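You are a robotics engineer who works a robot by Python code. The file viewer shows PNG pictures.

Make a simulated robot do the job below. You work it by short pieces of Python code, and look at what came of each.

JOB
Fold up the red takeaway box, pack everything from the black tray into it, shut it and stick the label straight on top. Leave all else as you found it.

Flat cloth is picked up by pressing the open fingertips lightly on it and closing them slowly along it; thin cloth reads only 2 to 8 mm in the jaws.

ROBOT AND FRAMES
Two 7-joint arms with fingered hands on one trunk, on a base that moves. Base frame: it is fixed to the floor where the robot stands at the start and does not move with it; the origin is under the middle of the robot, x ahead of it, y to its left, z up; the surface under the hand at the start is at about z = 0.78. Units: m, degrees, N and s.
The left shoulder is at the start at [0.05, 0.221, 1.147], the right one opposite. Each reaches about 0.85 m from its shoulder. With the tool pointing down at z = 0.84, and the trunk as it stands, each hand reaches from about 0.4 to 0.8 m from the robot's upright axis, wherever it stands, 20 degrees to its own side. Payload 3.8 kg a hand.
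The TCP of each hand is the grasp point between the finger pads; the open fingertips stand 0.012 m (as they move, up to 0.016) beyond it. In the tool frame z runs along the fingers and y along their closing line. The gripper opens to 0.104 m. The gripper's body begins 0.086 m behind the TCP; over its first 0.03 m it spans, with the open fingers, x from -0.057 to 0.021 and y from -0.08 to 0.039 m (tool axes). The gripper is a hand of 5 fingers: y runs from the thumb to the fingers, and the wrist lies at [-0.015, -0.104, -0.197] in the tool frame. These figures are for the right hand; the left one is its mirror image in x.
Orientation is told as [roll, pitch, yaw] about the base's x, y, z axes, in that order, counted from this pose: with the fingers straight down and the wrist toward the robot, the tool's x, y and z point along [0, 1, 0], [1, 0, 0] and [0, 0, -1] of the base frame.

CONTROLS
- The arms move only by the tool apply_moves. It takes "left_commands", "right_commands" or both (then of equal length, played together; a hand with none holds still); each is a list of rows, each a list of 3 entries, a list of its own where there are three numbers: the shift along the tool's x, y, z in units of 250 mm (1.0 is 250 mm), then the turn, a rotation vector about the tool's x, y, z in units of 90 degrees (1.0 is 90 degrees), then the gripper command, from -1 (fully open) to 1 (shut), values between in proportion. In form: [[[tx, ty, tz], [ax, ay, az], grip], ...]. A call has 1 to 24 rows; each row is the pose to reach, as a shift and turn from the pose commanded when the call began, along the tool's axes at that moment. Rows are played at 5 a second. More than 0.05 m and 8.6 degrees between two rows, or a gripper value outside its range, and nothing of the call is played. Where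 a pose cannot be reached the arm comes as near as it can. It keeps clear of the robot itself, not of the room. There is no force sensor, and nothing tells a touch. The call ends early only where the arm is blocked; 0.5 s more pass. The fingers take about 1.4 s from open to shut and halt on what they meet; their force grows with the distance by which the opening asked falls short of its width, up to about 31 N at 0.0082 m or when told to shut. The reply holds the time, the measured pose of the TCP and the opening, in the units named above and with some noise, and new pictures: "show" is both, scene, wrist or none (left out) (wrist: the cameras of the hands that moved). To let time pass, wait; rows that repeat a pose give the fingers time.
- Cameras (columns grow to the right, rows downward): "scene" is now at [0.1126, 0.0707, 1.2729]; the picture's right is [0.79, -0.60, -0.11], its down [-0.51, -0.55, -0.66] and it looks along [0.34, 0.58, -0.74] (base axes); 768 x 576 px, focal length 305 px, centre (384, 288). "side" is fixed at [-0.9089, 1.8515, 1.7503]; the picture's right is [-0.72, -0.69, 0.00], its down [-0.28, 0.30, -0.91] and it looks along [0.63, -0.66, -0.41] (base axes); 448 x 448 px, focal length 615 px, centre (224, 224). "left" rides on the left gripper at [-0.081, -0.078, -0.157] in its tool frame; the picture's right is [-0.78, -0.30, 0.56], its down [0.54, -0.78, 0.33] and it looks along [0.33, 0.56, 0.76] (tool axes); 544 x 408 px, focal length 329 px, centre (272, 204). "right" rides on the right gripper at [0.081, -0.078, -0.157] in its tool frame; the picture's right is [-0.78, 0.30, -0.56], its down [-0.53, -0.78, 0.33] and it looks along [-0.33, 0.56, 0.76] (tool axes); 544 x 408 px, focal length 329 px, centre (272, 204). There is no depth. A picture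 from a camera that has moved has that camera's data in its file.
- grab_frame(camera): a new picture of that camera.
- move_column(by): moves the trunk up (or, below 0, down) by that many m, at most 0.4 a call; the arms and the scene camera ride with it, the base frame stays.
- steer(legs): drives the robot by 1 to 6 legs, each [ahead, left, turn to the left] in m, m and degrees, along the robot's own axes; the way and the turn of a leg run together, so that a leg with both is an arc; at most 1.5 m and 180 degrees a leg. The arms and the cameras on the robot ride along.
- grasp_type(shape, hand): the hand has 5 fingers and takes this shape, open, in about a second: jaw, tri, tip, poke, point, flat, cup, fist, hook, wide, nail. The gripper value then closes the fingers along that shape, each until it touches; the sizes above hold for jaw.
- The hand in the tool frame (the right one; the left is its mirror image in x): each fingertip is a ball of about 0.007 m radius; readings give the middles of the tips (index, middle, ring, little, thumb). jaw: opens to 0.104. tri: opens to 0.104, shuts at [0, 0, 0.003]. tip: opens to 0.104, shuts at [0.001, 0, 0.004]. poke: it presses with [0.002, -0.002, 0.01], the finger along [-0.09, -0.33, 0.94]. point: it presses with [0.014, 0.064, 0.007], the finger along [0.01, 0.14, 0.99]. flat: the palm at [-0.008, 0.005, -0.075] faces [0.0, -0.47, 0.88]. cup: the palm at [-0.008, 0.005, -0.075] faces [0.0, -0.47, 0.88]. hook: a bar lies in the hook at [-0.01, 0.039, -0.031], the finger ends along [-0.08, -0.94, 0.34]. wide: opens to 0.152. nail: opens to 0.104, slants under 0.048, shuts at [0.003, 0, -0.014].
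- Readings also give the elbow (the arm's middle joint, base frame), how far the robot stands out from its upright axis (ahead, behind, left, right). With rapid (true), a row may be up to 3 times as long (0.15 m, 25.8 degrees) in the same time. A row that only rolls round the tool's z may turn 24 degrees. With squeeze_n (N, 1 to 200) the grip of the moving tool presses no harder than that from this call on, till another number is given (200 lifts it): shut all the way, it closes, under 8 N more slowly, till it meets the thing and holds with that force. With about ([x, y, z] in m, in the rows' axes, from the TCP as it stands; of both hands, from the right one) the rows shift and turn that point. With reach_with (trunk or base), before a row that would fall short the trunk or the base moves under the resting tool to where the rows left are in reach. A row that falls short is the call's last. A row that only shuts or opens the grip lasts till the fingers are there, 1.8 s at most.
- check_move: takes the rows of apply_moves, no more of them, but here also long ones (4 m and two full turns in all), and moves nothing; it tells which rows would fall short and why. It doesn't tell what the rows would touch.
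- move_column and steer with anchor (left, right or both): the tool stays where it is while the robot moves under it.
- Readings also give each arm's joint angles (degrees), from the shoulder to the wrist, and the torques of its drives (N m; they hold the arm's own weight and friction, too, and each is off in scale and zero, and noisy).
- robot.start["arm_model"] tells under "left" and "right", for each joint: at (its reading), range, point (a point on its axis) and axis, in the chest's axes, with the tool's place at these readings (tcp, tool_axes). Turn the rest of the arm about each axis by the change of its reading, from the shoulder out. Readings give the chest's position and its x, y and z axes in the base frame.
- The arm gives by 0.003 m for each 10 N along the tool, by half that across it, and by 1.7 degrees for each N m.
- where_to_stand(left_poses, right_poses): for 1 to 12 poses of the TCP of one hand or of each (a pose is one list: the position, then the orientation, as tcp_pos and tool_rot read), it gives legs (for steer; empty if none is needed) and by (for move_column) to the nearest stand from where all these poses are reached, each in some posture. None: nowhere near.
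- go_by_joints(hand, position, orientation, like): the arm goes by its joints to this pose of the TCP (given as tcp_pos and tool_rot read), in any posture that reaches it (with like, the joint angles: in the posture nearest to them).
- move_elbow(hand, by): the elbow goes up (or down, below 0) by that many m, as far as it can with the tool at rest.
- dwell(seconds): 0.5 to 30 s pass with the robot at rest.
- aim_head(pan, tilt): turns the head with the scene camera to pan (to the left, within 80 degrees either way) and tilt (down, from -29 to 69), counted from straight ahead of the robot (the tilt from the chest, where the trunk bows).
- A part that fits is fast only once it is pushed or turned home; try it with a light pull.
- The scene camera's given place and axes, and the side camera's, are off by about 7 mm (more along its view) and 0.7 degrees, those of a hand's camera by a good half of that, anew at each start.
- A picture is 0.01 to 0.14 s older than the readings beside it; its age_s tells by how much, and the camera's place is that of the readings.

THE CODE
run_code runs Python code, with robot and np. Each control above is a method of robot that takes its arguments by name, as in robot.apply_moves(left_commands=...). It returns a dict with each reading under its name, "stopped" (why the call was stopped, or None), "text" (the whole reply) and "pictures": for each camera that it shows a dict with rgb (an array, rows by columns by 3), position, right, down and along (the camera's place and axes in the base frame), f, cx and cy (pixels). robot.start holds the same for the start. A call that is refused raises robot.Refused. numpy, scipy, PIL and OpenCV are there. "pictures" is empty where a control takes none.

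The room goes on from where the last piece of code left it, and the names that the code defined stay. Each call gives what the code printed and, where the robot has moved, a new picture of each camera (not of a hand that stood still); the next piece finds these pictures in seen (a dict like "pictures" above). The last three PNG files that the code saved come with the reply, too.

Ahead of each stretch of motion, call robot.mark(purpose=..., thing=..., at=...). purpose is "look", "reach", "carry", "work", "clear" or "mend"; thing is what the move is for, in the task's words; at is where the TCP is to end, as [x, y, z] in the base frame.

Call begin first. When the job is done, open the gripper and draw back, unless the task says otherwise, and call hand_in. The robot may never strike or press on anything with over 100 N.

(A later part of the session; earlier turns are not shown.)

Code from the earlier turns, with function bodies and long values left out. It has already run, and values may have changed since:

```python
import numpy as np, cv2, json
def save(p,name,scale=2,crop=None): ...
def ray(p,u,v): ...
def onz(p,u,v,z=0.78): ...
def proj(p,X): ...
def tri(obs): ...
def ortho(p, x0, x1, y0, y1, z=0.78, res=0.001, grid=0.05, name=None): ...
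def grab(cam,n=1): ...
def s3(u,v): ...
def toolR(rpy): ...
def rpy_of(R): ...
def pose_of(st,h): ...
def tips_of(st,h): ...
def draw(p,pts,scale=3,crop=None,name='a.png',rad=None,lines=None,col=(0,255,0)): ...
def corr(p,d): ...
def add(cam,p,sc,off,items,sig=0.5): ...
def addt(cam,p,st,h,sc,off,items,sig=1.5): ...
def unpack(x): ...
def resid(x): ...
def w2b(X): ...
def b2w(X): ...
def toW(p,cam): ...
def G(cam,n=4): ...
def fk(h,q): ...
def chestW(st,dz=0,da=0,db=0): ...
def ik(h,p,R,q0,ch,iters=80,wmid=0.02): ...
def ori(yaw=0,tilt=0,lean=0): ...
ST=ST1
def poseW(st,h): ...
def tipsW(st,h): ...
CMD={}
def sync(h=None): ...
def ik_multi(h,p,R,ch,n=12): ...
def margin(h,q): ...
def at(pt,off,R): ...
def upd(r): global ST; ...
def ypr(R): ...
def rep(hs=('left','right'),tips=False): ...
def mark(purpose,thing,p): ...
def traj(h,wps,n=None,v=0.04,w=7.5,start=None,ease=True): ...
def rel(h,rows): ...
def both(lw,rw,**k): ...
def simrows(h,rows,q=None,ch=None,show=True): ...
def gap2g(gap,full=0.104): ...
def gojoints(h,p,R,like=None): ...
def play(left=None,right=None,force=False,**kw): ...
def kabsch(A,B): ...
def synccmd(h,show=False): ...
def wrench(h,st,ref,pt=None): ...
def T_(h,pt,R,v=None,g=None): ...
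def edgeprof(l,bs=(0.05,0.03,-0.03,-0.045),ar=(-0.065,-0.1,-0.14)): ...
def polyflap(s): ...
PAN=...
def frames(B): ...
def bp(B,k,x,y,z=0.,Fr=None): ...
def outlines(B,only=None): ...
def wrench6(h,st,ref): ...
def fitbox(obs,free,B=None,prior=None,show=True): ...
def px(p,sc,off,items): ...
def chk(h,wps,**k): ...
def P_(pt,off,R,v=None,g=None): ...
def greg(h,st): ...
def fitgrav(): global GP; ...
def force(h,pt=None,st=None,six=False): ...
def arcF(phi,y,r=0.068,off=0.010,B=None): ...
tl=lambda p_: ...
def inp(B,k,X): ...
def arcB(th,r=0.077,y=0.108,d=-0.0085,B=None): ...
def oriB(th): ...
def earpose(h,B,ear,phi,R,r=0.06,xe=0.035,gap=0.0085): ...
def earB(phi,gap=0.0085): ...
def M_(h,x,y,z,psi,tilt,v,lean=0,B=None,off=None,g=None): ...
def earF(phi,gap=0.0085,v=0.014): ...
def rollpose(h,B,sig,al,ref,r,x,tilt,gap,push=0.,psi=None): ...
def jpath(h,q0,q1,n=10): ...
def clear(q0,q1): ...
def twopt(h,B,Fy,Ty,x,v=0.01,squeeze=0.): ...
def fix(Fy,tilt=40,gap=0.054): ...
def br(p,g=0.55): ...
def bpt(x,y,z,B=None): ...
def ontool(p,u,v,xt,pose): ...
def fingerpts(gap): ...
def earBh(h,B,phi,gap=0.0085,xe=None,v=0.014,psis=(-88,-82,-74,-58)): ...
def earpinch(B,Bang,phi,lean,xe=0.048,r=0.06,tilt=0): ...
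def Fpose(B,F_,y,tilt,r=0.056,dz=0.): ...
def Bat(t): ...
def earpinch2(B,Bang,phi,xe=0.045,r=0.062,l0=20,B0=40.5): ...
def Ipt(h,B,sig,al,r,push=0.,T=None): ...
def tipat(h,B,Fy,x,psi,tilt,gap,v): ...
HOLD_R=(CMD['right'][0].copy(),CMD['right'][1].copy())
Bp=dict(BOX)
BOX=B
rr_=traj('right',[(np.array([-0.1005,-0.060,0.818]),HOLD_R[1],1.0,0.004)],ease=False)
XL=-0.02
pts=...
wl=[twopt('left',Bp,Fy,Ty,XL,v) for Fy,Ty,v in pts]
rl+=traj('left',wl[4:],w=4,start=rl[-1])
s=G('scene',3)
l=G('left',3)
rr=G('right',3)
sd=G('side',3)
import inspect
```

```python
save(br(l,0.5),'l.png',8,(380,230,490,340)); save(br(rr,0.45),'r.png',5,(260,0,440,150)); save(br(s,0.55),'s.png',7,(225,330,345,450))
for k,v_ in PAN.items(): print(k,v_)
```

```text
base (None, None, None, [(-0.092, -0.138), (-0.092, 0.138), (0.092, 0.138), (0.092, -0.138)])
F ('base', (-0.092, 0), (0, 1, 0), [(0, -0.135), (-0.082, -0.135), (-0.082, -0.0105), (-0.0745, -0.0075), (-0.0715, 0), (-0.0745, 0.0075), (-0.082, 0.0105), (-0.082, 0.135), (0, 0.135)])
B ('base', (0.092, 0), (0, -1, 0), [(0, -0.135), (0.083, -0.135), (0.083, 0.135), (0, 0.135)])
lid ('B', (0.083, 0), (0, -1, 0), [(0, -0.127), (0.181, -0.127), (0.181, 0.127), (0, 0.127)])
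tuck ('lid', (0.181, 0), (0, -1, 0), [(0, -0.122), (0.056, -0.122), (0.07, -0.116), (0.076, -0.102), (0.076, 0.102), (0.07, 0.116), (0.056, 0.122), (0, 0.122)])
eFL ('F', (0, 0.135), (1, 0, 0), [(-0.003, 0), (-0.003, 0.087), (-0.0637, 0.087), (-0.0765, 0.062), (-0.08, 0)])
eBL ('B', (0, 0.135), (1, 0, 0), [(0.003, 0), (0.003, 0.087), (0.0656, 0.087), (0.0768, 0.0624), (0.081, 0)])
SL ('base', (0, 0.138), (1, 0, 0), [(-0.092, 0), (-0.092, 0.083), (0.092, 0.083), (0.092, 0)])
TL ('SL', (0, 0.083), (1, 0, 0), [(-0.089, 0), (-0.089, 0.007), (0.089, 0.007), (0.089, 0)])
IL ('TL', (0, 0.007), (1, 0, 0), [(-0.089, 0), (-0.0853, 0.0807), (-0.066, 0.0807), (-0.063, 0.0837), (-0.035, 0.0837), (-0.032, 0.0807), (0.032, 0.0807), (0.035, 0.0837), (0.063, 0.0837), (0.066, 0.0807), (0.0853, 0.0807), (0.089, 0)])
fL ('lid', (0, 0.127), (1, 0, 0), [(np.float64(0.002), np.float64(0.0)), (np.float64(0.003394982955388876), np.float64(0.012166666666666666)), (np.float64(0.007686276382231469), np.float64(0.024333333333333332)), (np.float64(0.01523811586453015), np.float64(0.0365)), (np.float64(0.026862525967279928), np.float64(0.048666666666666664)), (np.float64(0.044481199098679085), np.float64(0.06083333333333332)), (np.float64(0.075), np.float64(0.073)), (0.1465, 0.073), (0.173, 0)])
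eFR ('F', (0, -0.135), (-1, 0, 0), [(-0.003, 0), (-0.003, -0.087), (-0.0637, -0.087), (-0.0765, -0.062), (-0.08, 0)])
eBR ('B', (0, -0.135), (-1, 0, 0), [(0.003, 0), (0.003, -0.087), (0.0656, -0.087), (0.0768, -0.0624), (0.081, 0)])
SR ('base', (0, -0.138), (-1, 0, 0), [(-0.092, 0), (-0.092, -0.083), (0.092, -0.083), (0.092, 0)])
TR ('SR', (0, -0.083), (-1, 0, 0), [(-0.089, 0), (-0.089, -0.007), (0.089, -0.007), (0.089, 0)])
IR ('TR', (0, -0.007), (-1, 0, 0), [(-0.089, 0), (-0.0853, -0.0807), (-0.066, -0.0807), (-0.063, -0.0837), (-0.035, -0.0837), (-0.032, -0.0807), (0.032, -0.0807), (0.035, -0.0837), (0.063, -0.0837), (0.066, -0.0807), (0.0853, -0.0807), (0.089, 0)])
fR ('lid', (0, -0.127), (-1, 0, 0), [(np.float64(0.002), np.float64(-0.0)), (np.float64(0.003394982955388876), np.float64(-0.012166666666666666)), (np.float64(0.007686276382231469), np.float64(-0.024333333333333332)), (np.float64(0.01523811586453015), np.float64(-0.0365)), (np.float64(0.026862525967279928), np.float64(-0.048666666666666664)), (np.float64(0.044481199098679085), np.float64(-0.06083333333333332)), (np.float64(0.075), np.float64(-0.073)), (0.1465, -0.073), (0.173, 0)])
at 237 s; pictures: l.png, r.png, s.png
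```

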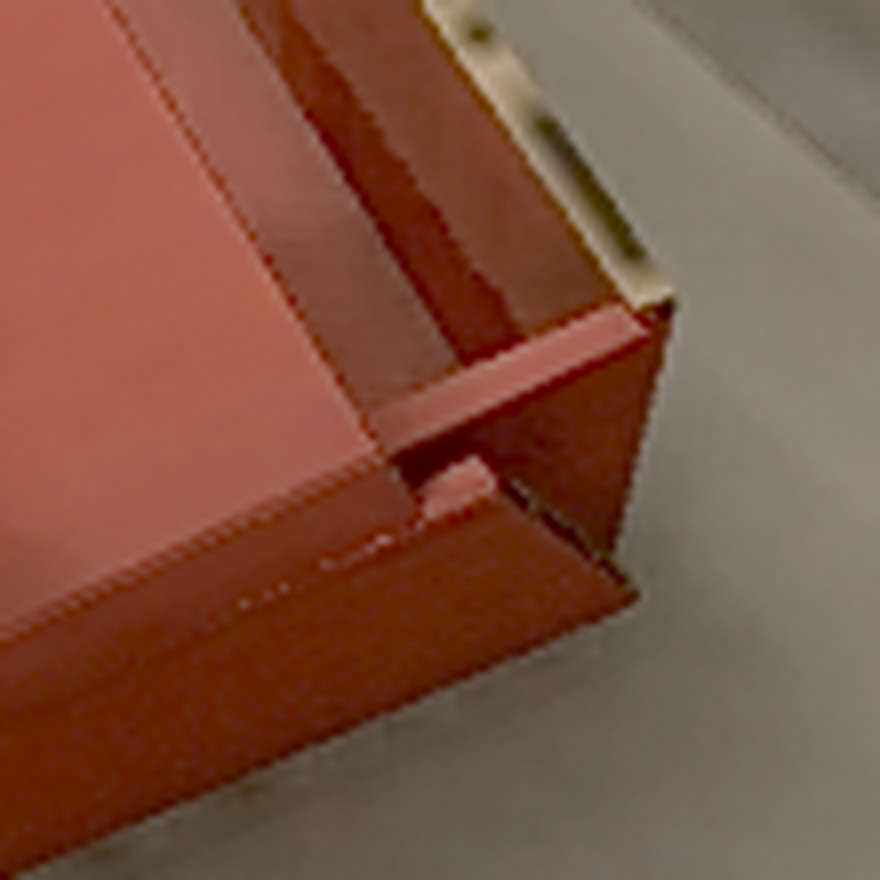

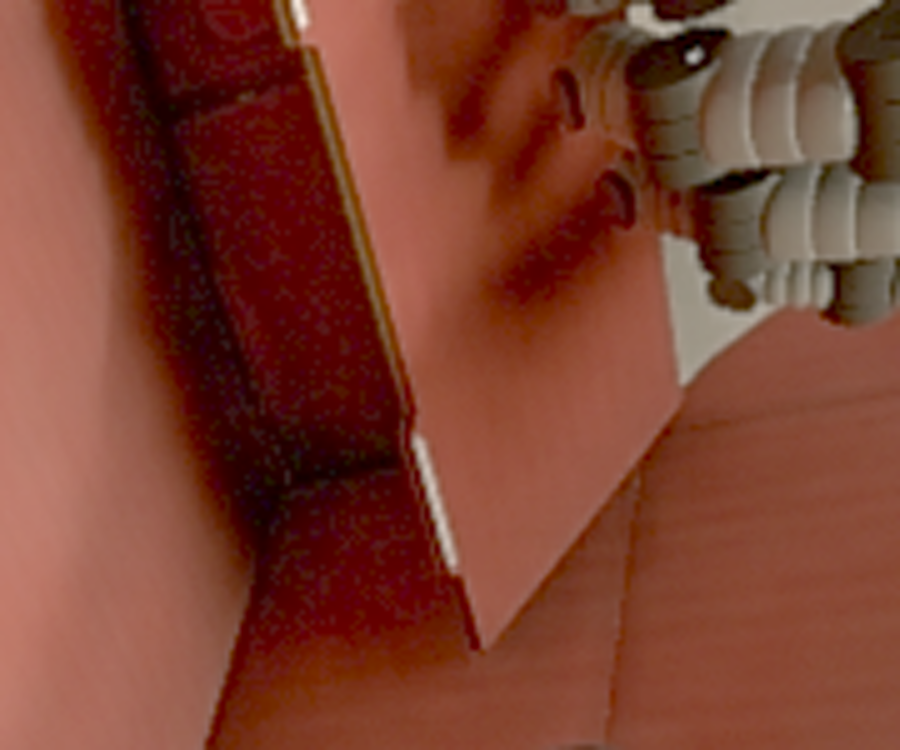

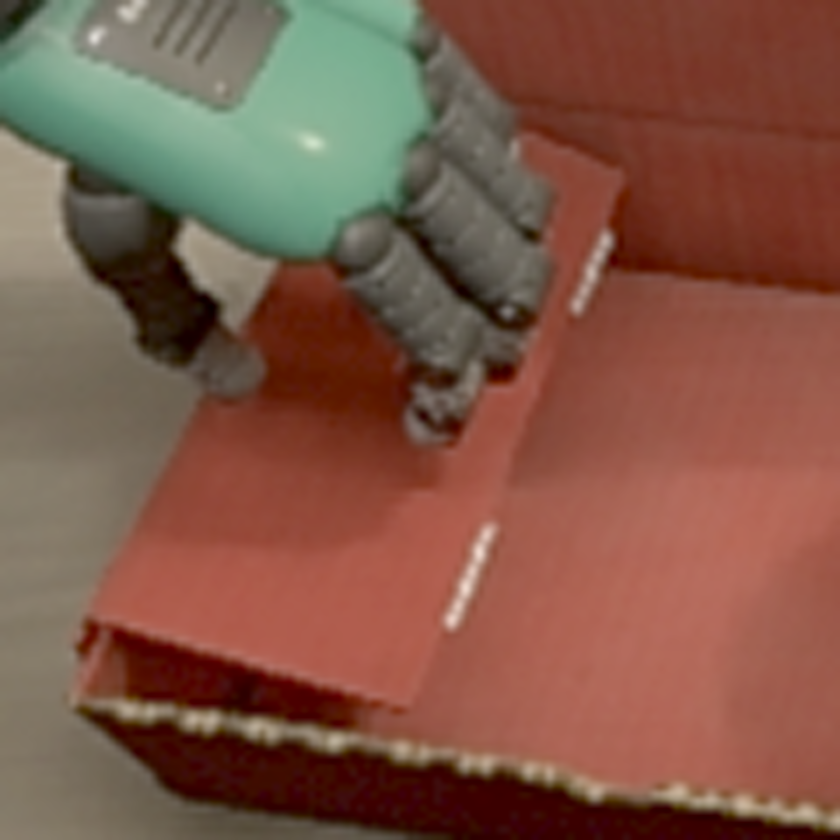

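```python
from scipy.optimize import brentq
def handsph(h,gap):
    sx=1 if h=='left' else -1; g=[0,0.045,0.104]
    k=np.clip((gap-0.047)/0.057,0,1); P=[];Rr=[];N=[]
    tips={'i':(-0.0063,gap/2+0.0073,0.0036),'m':(0.0112,gap/2+0.0073,0.0043),'r':(0.027,gap/2+0.0076,0.0003),'l':(0.043,np.interp(gap,g,[0.010,0.0328,0.057]),np.interp(gap,g,[-0.012,-0.013,-0.019]))}
    kn={'i':(-0.011,0.027,-0.072),'m':(0.009,0.028,-0.072),'r':(0.028,0.027,-0.074),'l':(0.046,0.025,-0.078)}
    for n,t in tips.items():
        t=np.array(t); sc=0.8 if n=='l' else 1; dx=kn[n][0]-t[0]
        pts=[t,t+[dx*.15,sc*(0.009-0.004*k),-sc*(0.012+0.002*k)],t+[dx*.45,sc*(0.021-0.015*k),-sc*(0.030+0.006*k)]]; pts+= [(pts[2]+np.array(kn[n]))/2,np.array(kn[n])]
        for j,(q,r) in enumerate(zip(pts,[0.007,0.008,0.009,0.010,0.012])): P.append(q);Rr.append(r);N.append(n+str(j))
    t=np.array([-0.0005,-np.interp(gap,g,[0.008,0.0295,0.060]),0.0025])
    for j,(q,r) in enumerate([(t,0.0075),(t+[0,-0.008+0.005*k,-0.018],0.009),(t*[1,0.5,1]+[-0.002,-0.028,-0.045],0.012),(np.array([0,-0.035,-0.085]),0.02)]): P.append(q);Rr.append(r);N.append('t'+str(j))
    for j,x in enumerate([-0.01,0.015,0.042]): P.append(np.array([x,0.008,-0.093]));Rr.append(0.016);N.append('p'+str(j))
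    P=np.array(P);P[:,0]*=sx; return P,np.array(Rr),N
def pdist(B,pan,X,Fr=None):
    p,R=(Fr or frames(B))[pan]; Q=(X-p)@R; poly=np.array(PAN[pan][3],np.float32)*1000
    d=np.array([max(0,-cv2.pointPolygonTest(poly,(float(q[0]*1000),float(q[1]*1000)),True))/1000 for q in Q])
    return np.hypot(d,np.maximum(np.abs(Q[:,2])-0.0015,0)),Q
def clear(h,B,p,R,gap,pans,top=2):
    P,rad,N=handsph(h,gap); X=p+P@R.T; Fr=frames(B); out={}
    for pan in pans:
        d=pdist(B,pan,X,Fr)[0]-rad; o=np.argsort(d)[:top]; out[pan]=[(N[i],round(float(d[i]*1e3),1)) for i in o]
    return out
def Bal(B,sd_,sig,al):
    B2=dict(B); T=max(al-97,al*0.2); B2['S'+sd_]=sig;B2['T'+sd_]=T;B2['I'+sd_]=al-T; return B2
def thumbpose(h,B,th,psi,gap,al,lean=0,push=0.,sig=91):
    sd_='L' if h=='left' else 'R'; sy=1 if h=='left' else -1
    B2=Bal(B,sd_,sig,al); P,rad,N=handsph(h,gap); it=N.index('t0'); fi=[i for i,n in enumerate(N) if n[0] in 'imrl']; Fr=frames(B2)
    def pose(t): R=ori(B['yaw']+psi,t,lean); return bp(B,'base',*th)-R@P[it],R
    def f(t):
        p,R=pose(t); d,Q=pdist(B2,'I'+sd_,p+P[fi]@R.T,Fr); d=np.where(Q[:,2]>0,np.where(np.abs(Q[:,1])<0.081,-d,d),d)-rad[fi]; return d.min()+push,d.argmin(),Q[d.argmin()]
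    ts=np.arange(40,-60,-2.); 
    for t0,t1 in zip(ts[:-1],ts[1:]):
        if f(t0)[0]>0>=f(t1)[0]: t=brentq(lambda t:f(t)[0],t1,t0); break
    else: print('no contact',th,al); t=0
    p,R=pose(t); _,i,Q=f(t)
    print('al',al,'psi',psi,'tilt %.0f'%t,'touch',N[fi[i]],'x,r',Q[:2].round(3),clear(h,B2,p,R,gap,['S'+sd_,'F','base'],1))
    return p,R,gap2g(gap)
Bp=dict(BOX); Bp.update(roll=0,pitch=0,z=0.7815)
B80=dict(Bp); B90=dict(Bp,F=90)
W1=[thumbpose('left',B80,(-0.03,0.128,0.106),-85,0.05,100),
 thumbpose('left',B80,(-0.08,0.130,0.106),-62,0.062,100),
 thumbpose('left',B80,(-0.120,0.126,0.098),-44,0.082,100),
 thumbpose('left',B80,(-0.122,0.120,0.070),-40,0.085,100),
 thumbpose('left',B90,(-0.100,0.120,0.068),-42,0.066,102)]
for al,z,ps,gp,ln in[(120,0.068,-42,0.066,0),(140,0.062,-40,0.062,0),(160,0.055,-35,0.055,0),(170,0.05,-33,0.055,0),(180,0.05,-30,0.055,0),(160,0.055,-35,0.055,-15),(160,0.055,-35,0.055,15),(180,0.05,-25,0.055,-20),(180,0.05,-25,0.055,20)]:
    thumbpose('left',B90,(-0.100,0.122,z),ps,gp,al,ln)
print(robot.start['arm_model']['left'].keys() if hasattr(robot.start['arm_model']['left'],'keys') else '')
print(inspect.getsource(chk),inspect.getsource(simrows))
```

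```text
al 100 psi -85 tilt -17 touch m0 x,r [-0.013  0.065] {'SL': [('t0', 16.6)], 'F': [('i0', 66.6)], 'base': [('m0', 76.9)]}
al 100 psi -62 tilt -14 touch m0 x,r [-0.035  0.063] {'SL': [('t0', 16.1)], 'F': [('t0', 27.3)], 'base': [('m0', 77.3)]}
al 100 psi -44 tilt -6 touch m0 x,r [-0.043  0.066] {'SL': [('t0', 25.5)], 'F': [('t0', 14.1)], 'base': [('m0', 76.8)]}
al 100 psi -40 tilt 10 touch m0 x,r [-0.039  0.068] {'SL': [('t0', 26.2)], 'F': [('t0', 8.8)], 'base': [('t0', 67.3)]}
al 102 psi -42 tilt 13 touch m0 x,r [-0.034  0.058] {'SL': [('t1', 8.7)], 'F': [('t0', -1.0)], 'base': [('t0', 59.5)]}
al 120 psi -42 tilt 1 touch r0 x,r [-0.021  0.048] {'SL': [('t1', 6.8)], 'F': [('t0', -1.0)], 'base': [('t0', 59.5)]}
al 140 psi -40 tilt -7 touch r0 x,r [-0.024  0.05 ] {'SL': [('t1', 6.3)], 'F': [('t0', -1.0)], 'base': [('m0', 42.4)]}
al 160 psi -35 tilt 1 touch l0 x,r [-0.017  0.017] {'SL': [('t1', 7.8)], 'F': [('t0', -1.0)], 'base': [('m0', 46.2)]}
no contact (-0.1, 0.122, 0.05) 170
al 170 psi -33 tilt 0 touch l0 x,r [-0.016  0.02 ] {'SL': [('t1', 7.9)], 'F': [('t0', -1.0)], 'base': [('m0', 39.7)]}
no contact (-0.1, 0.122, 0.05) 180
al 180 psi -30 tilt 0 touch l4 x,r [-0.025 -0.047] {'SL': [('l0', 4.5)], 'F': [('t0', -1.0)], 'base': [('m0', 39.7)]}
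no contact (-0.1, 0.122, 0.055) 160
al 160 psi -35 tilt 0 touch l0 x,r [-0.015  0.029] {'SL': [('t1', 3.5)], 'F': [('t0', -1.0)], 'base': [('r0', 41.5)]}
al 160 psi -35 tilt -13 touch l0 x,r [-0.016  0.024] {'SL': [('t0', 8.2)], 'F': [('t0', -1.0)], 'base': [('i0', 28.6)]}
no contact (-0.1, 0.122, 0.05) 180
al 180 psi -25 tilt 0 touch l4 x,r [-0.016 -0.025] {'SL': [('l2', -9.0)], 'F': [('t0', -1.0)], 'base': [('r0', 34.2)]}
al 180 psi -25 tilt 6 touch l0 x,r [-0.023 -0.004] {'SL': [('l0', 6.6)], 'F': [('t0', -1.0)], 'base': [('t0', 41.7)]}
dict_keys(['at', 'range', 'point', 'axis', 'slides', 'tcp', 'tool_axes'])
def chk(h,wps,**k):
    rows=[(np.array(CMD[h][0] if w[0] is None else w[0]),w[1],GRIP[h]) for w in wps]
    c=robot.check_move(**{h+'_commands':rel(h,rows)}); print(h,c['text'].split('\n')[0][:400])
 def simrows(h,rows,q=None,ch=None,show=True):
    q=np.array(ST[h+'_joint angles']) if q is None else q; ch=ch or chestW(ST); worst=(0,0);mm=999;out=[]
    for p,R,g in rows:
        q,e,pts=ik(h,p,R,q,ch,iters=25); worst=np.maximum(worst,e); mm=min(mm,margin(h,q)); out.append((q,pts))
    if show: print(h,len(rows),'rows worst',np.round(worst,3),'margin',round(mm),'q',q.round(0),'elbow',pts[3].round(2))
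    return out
at 237 s; pictures: none, as the robot has not moved
```

```python
print(robot.start['arm_model']['left']['range'])
pL,RL=CMD['left']; print(pL,ypr(RL),CMD['right'][0])
lw=[(pL+[0,0,0.019],RL,None,0.02)]+[w+(0.025,) for w in W1[:4]]
rows=traj('left',lw); simrows('left',rows)
print(len(rows),[ (r[0].round(3)) for r in rows[::3]])
c=robot.check_move(left_commands=rel('left',rows)); print(c['text'][:300])
```

```text
[[-66.0, 170.0], [-23.0, 147.0], [-147.0, 147.0], [2.0, 144.0], [-164.0, 164.0], [-115.0, 115.0], [-172.0, 172.0]]
[-0.1027  0.1671  0.8642] [-102.1    1.     0. ] [-0.1005 -0.06    0.818 ]
left 13 rows worst [0.    0.003] margin 23 q [ 24.  70. -47. 121.  71. -33. -14.] elbow [-0.49  0.49  1.12]
13 [array([-0.103,  0.167,  0.875]), array([-0.111,  0.163,  0.881]), array([-0.141,  0.169,  0.881]), array([-0.168,  0.171,  0.877]), array([-0.169,  0.167,  0.862])]
every row is in reach
left fingertips at the last pose, as now bent (base frame): [[0.213, 0.614, 0.863], [0.224, 0.628, 0.863], [0.233, 0.64, 0.867], [0.244, 0.652, 0.88], [0.171, 0.655, 0.856]]
at 237 s; pictures: scene, side
```

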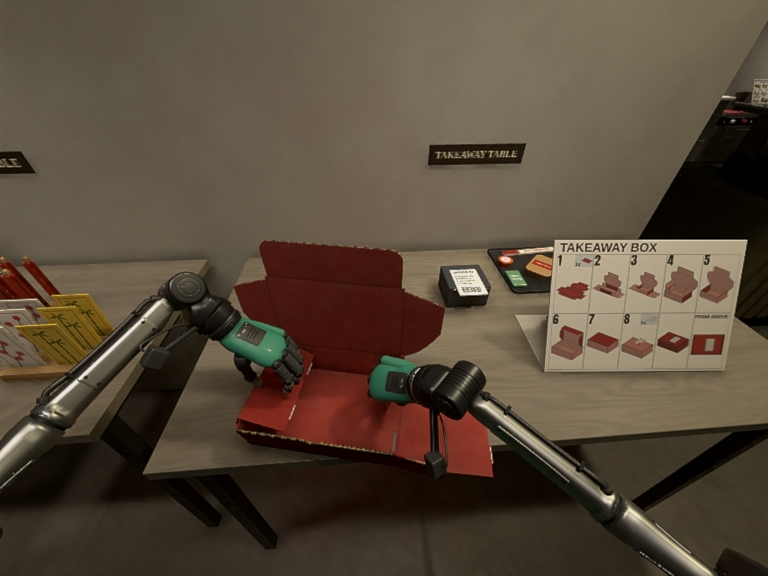

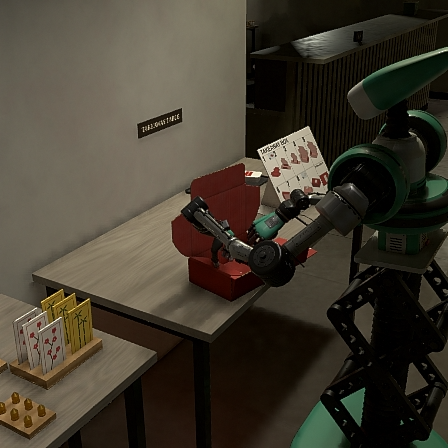

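```python
pR,RR=CMD['right']
mark('mend','front wall of the box',W1[3][0])
rws=traj('right',[((pR[0],pR[1],0.812),RR,1,0.002)])
print(play(left=rows,right=rws))
rep(['left','right'],False); print(force('left'),force('right'))
print('tips box',np.array([inp(BOX,'base',t) for t in tipsW(ST,'left')]).round(4))
s=G('scene',3); l=G('left',3); rr=G('right',3)
save(br(s,0.7),'s.png',4,(200,300,440,500)); save(br(l,0.65),'l.png',2); save(br(rr,0.6),'r.png',2)
```

```text
True
left p [-0.1698  0.168   0.8623] err mm [-1.1  0.9 -0. ] ytl [-52.1   9.6   0.1] gap 0.0852 q [  2.  55. -19. 122.  66. -48. -22.] tq [6.48, 5.96, 5.46, 5.21, 0.31, 0.84, -0.07]
right p [-0.0996 -0.0576  0.826 ] err mm [ 0.9  2.4 14. ] ytl [ 73.8   1.1 -31.7] gap 0.0 q [ 16.  31. -39. 112.  28. -51. -39.] tq [-3.37, 5.47, -3.2, -0.85, 0.92, -2.16, 0.24]
[ 0.2 -0.2 -0.3] [ 1.  -2.  23.4]
tips box [[-0.0515  0.0533  0.0843]
 [-0.041   0.0665  0.0836]
 [-0.0297  0.0797  0.0883]
 [-0.0227  0.0927  0.1024]
 [-0.1227  0.1212  0.0685]]
at 241 s; pictures: scene, left, side, s.png, l.png, r.png
```

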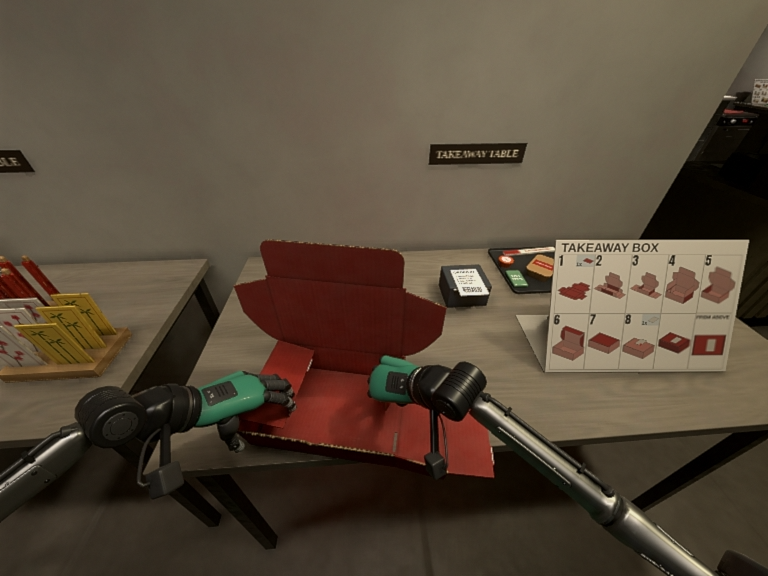

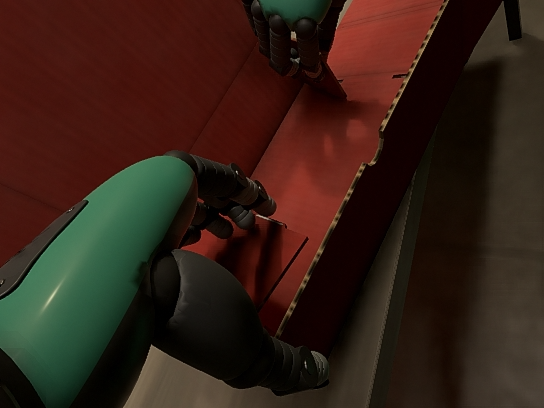

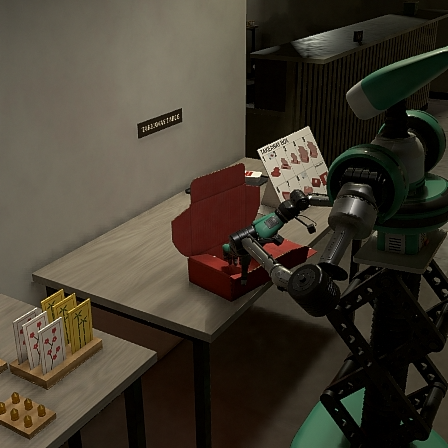

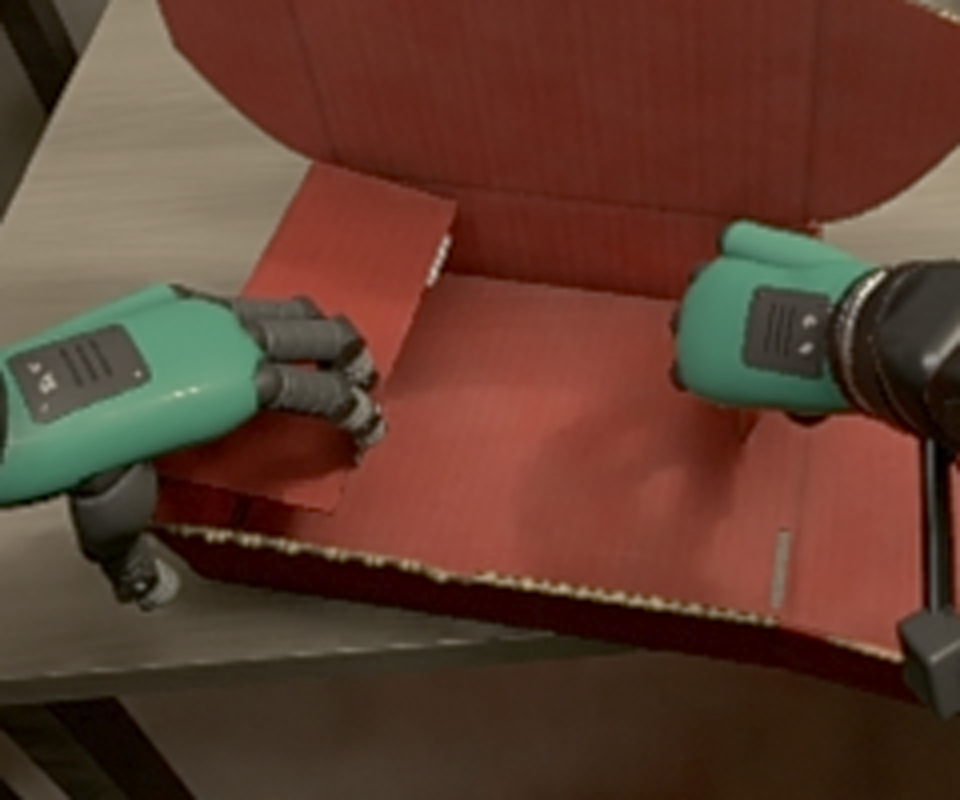

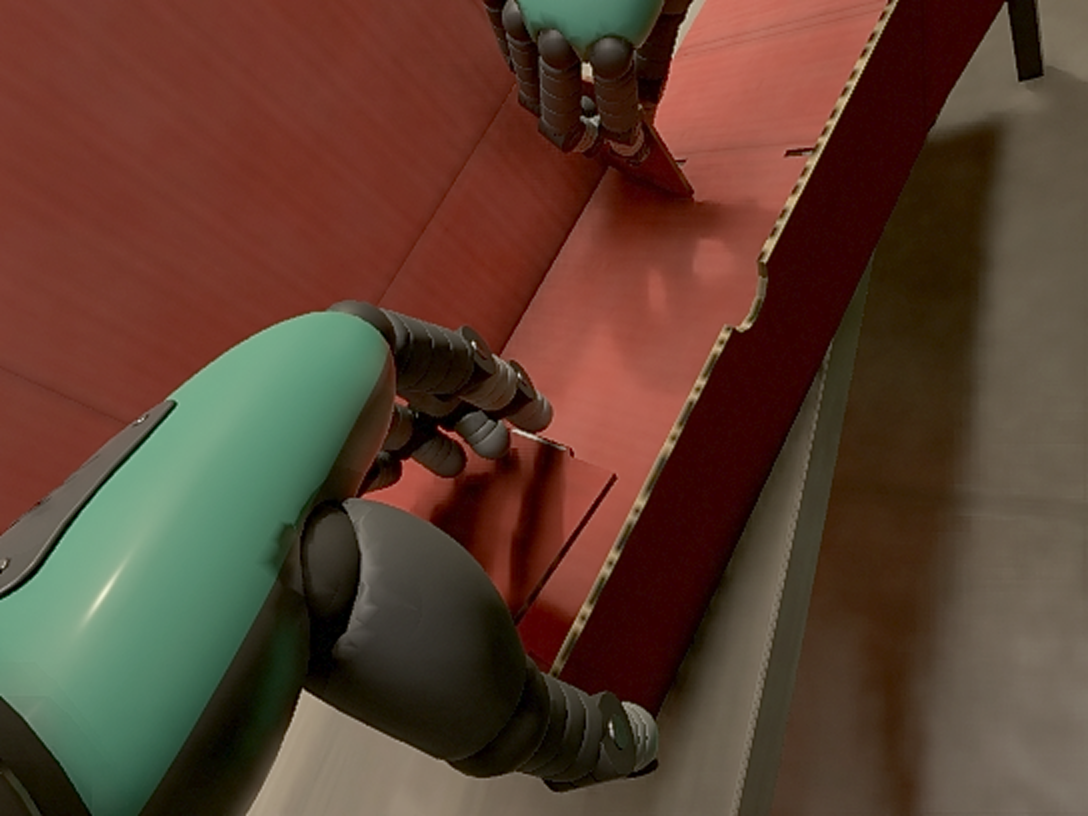

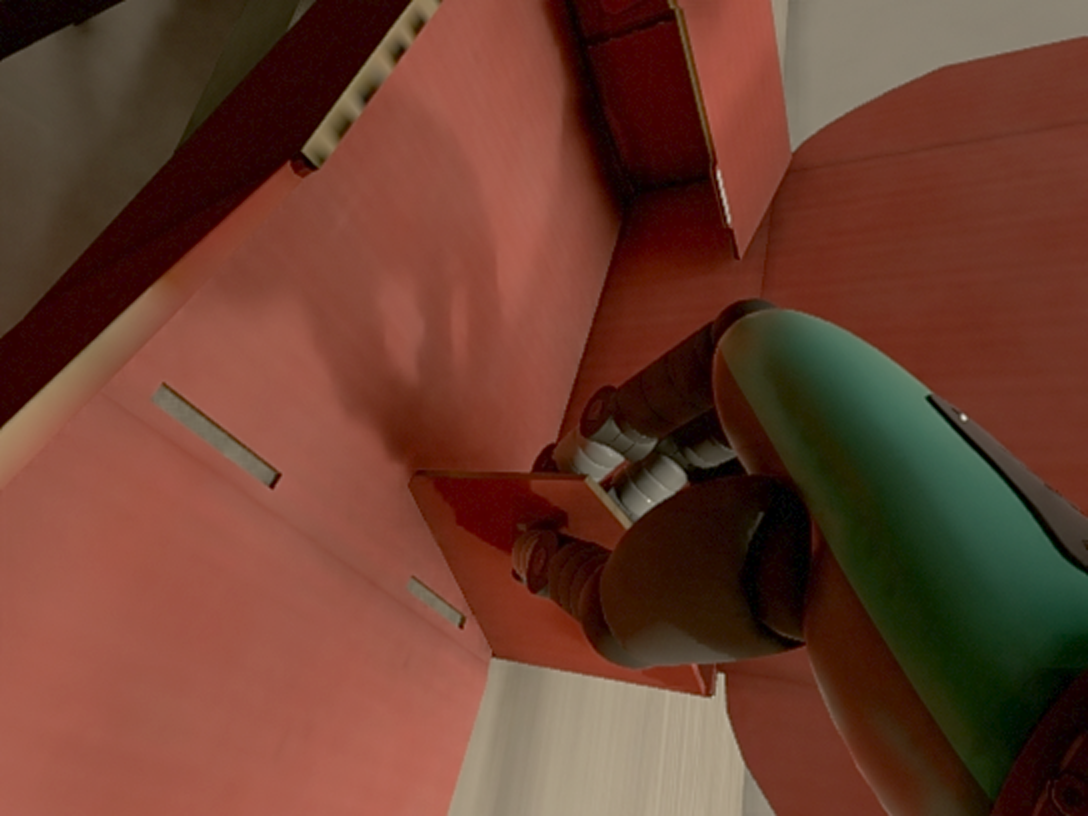

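```python
mark('work','front wall of the box',W1[4][0])
print(play(left=traj('left',[W1[4]+(0.006,)],n=5)))
rep(['left','right'],False); print(force('left'),force('right'))
print('tips box',np.array([inp(BOX,'base',t) for t in tipsW(ST,'left')]).round(4))
s=G('scene',3); l=G('left',3); rr=G('right',3)
B2=Bal(dict(BOX,F=90),'L',91,108)
draw(br(s,0.7),[],4,(200,300,440,500),'s.png',lines=outlines(B2,['base','F','IL','SL','eFL'])); draw(br(l,0.65),[],2,None,'l.png',lines=outlines(B2,['base','F','IL','SL','eFL'])); draw(br(rr,0.6),[],2,None,'r.png',lines=outlines(B2,['base','F','IL','eFL','eBL']))
```

```text
True
left p [-0.156   0.1691  0.8628] err mm [-1.4 -0.8  1.6] ytl [-54.   13.6   0.1] gap 0.0682 q [  2.  54. -19. 118.  73. -45. -32.] tq [6.84, 5.78, 5.3, 4.56, 0.31, 0.66, -0.07]
right p [-0.0996 -0.0578  0.8259] err mm [ 0.9  2.2 13.9] ytl [ 73.7   1.2 -31.4] gap 0.0 q [ 16.  31. -39. 111.  28. -52. -39.] tq [-3.13, 5.43, -3.09, -0.9, 0.78, -2.23, 0.27]
[ 0.1 -0.2  1. ] [ 1.  -1.4 23.2]
tips box [[-0.0468  0.0641  0.0855]
 [-0.0345  0.075   0.086 ]
 [-0.0232  0.0873  0.09  ]
 [-0.0142  0.1009  0.1027]
 [-0.1037  0.1213  0.0674]]
at 243 s; pictures: scene, left, side, s.png, l.png, r.png
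```

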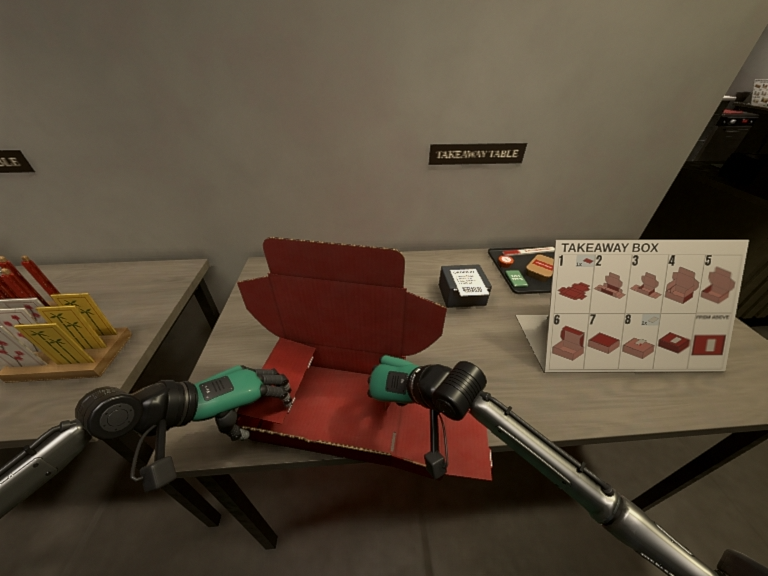

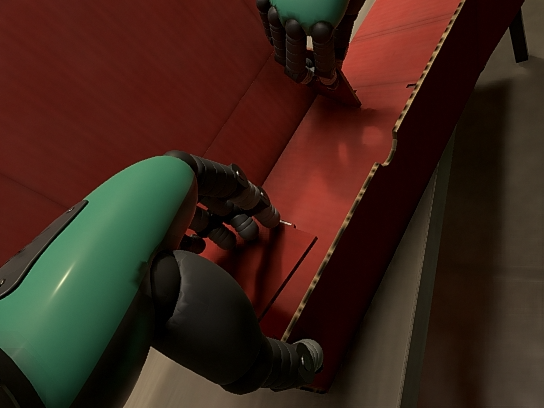

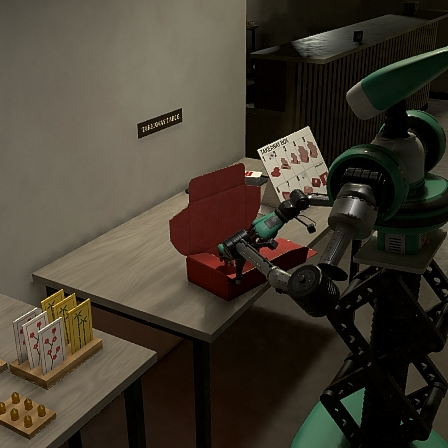

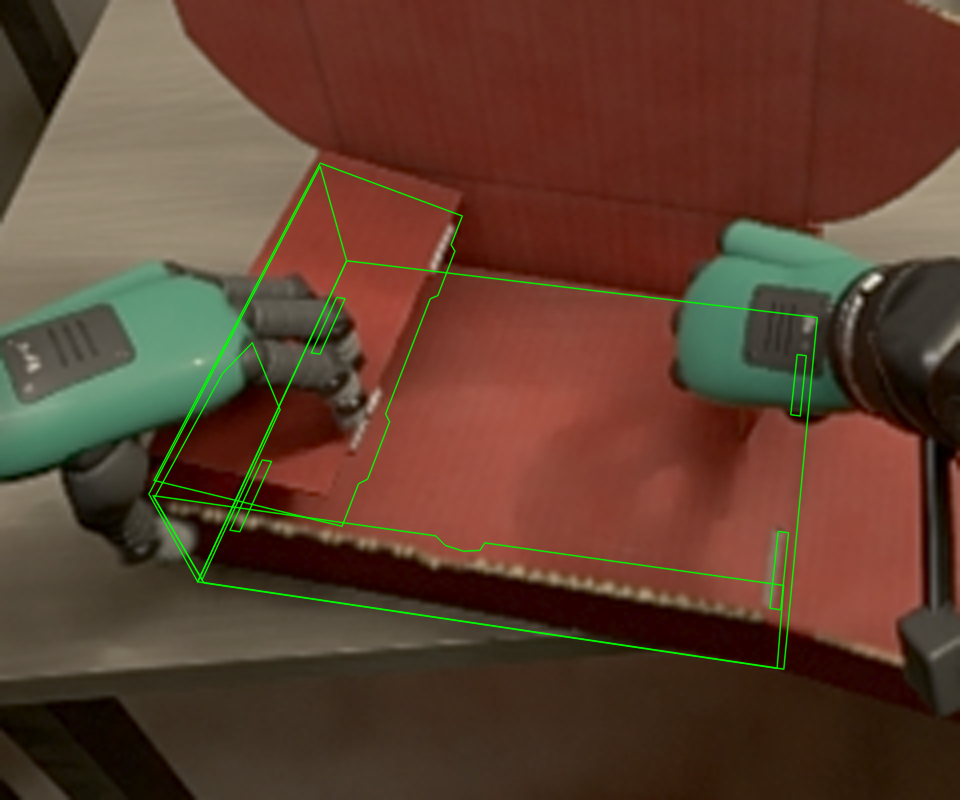

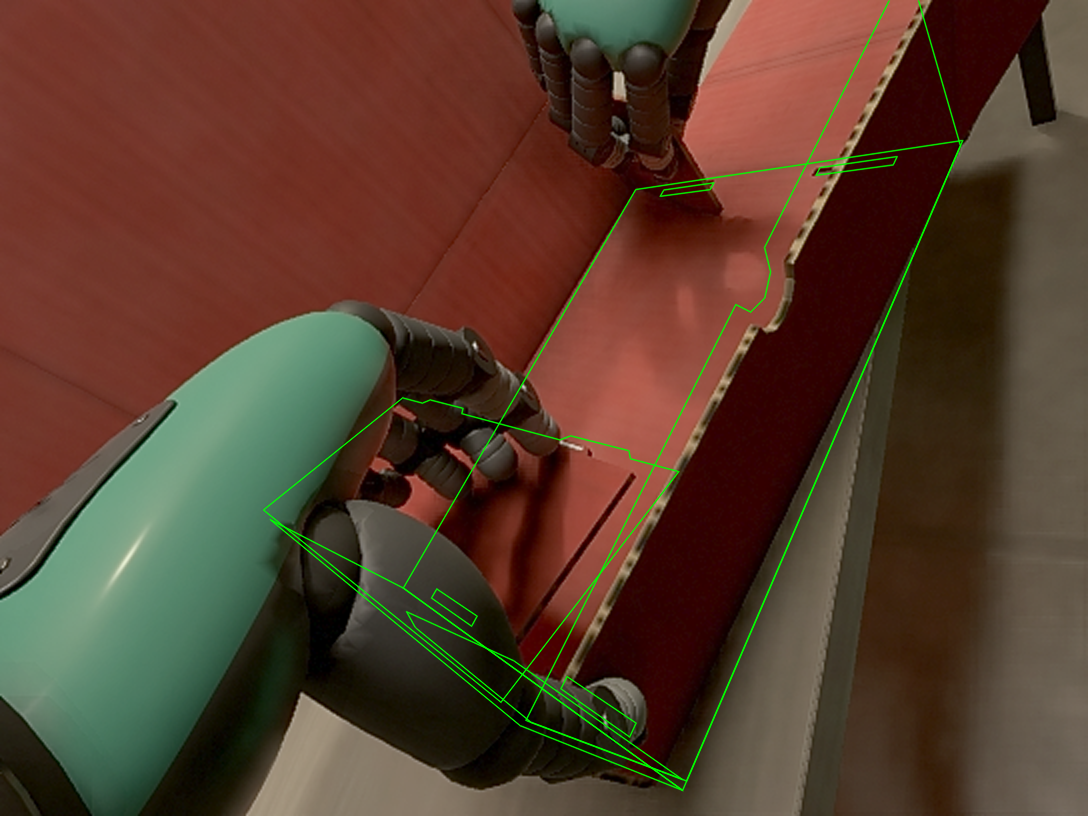

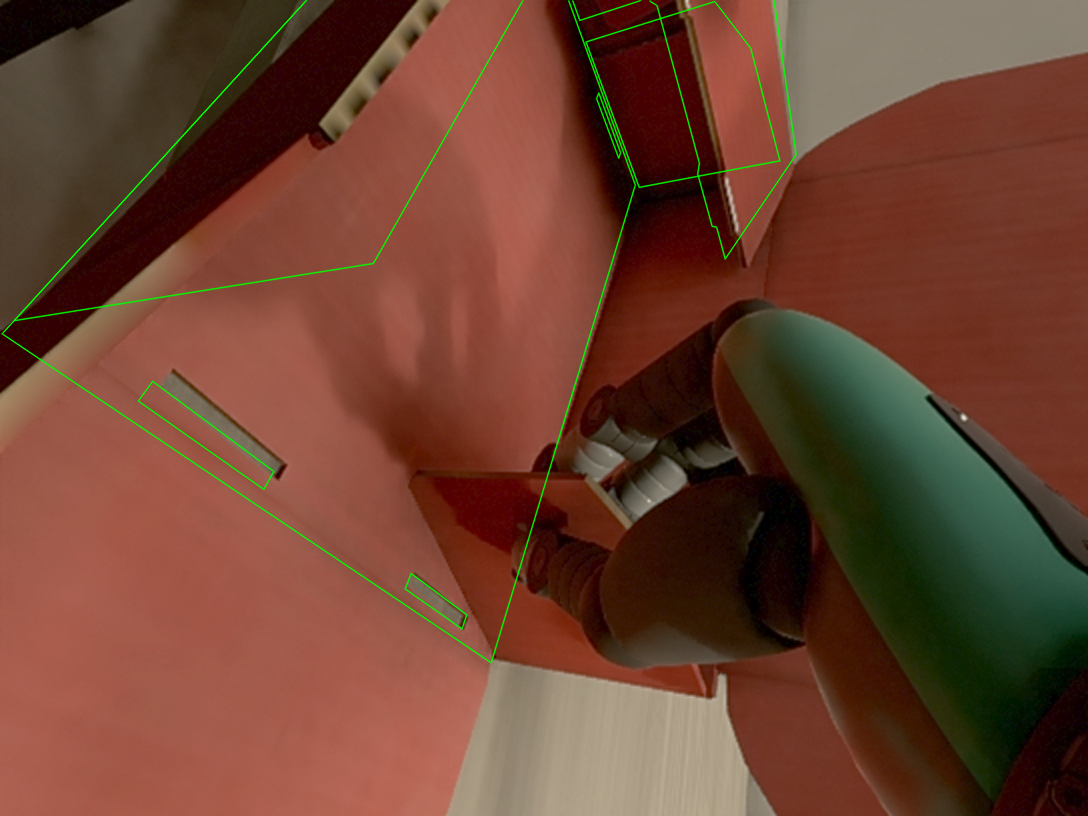

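```python
obs=px(rr,2,(0,0),[('base',-0.067,-0.1314,168,380),('base',-0.031,-0.1314,281,472),('base',0.031,-0.1314,410,581),('base',0.067,-0.1314,465,622),('IL',0.0853,0.0807,746,267)])
obs+=px(l,2,(0,0),[('F',-0.082,-0.0105,790,261),('F',-0.082,0.0105,756,326),('IL',-0.0853,0.0807,634,476)])
obs+=px(s,4,(200,300),[('IL',0.0853,0.0807,461,194),('IL',-0.0853,0.0807,329,494),('IL',0.089,0,322,152),('F',-0.082,-0.135,762,614)])
B1=fitbox(obs,['a','b','yaw','F','SL','IL','z'],B=dict(BOX,TL=20,IL=82,roll=0,pitch=0),prior={'z':(0.7815,0.001)})
draw(br(s,0.7),[],4,(200,300,440,500),'s.png',lines=outlines(B1,['base','F','IL','SL','eFL'])); draw(br(l,0.65),[],2,None,'l.png',lines=outlines(B1,['base','F','IL','SL','eFL']))
```

```text
{'a': -0.0991, 'b': 0.0633, 'yaw': -13.8822, 'F': 79.4245, 'SL': 87.9694, 'IL': 84.8154, 'z': 0.782} res 2.0 [-1.3  0.  -0.1  0.6  1.5 -0.5  1.   0.8 -0.4 -0.5 -1.   2.   0.4 -0.5 -0.3 -0.4  0.   0.3  0.   0.8 -0.4 -0.6  1.   1.1  0.5]
at 243 s; pictures: s.png, l.png
```

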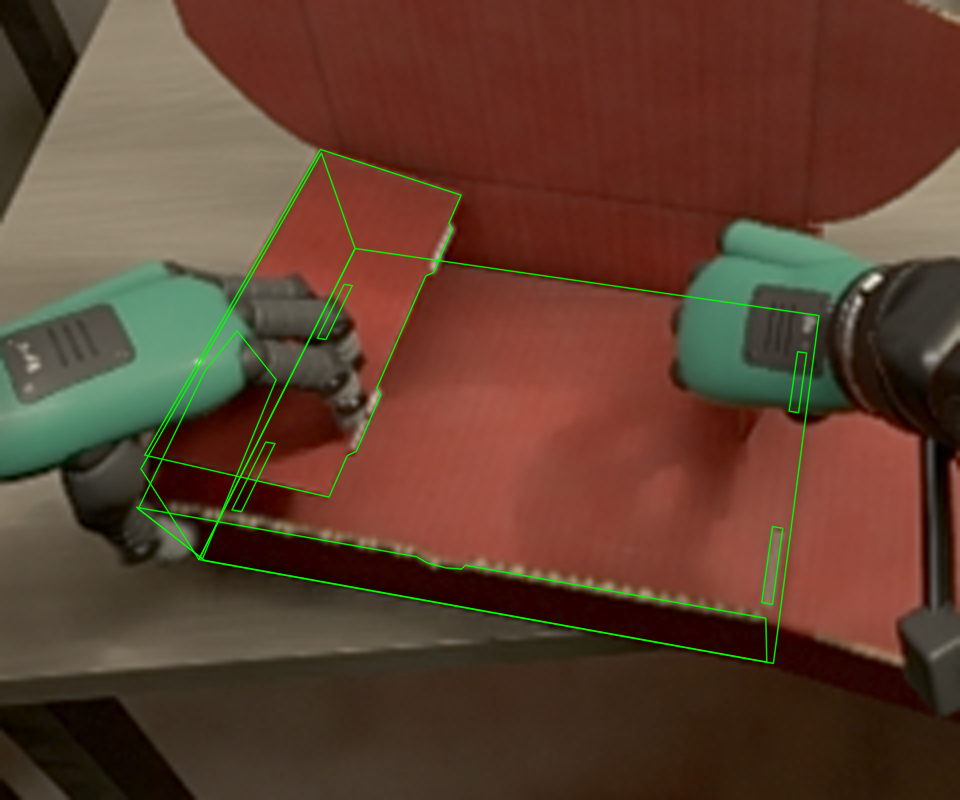

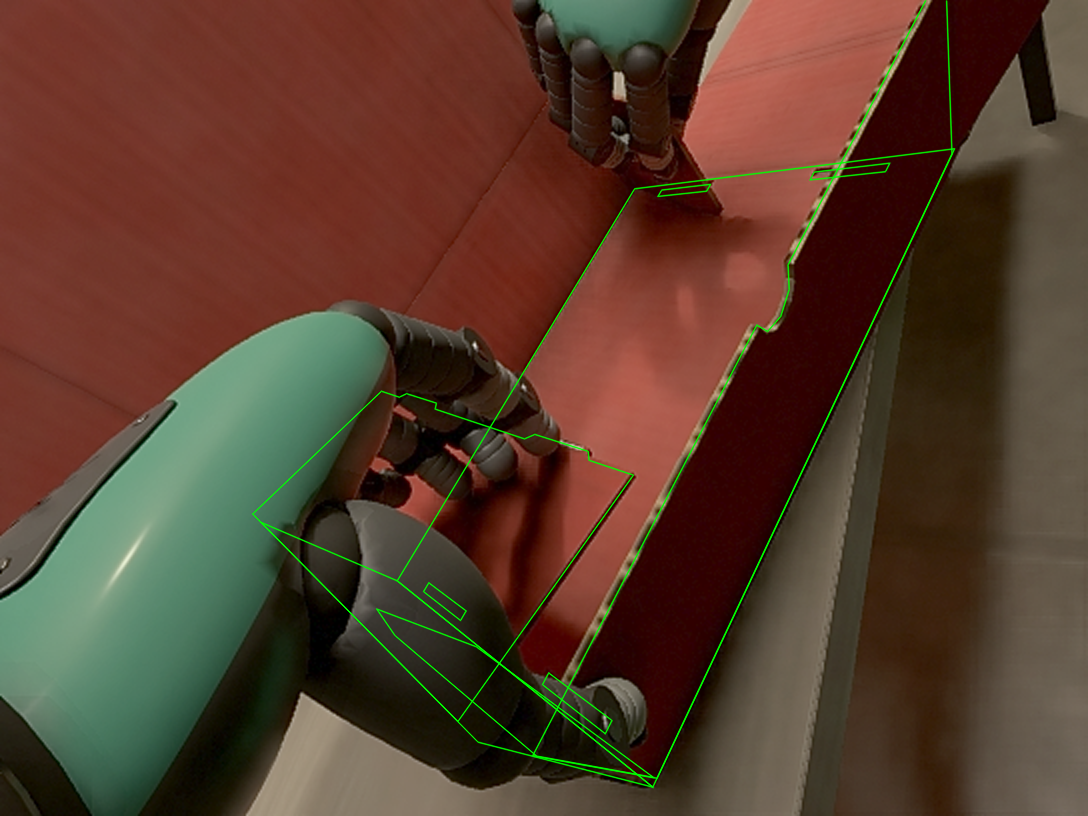

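```python
BOX.update(B1)
pR,RR=CMD['right']
mark('clear','back ear of the box',(pR[0],pR[1],0.827))
print(play(right=traj('right',[((pR[0]+0.0005,pR[1]+0.001,0.827),RR,1,0.006)])))
print(play(right=[(CMD['right'][0],RR,gap2g(0.05))]))
upd(robot.dwell(seconds=1))
rep(['left','right'],False); print(force('left'),force('right'))
s=G('scene',3); l=G('left',3); rr=G('right',3); sd=G('side',3)
on=['base','F','B','lid','tuck','IL','eBR','eBL']
draw(br(s,0.7),[],3,(200,220,520,500),'s.png',lines=outlines(BOX,on)); draw(br(sd,0.65),[],5,(150,150,340,310),'l.png',lines=outlines(BOX,on)); draw(br(rr,0.6),[],2,None,'r.png',lines=outlines(BOX,on))
```

```text
True
True
left p [-0.153   0.1701  0.8613] err mm [1.6 0.2 0.1] ytl [-54.1  13.7   0.2] gap 0.0498 q [  2.  54. -19. 118.  73. -45. -32.] tq [5.62, 6.72, 5.04, 3.62, 0.1, 0.3, -0.02]
right p [-0.1    -0.0595  0.8265] err mm [ 0.  -0.5 -0.5] ytl [ 74.2   0.  -30.4] gap 0.0506 q [ 16.  31. -39. 112.  28. -53. -39.] tq [7.23, 1.99, 4.34, 7.54, -0.03, 0.95, -0.1]
[ 1.1 -1.7  2.1] [-0.4 -0.3  0.3]
at 247 s; pictures: scene, right, left, side, s.png, l.png, r.png
```

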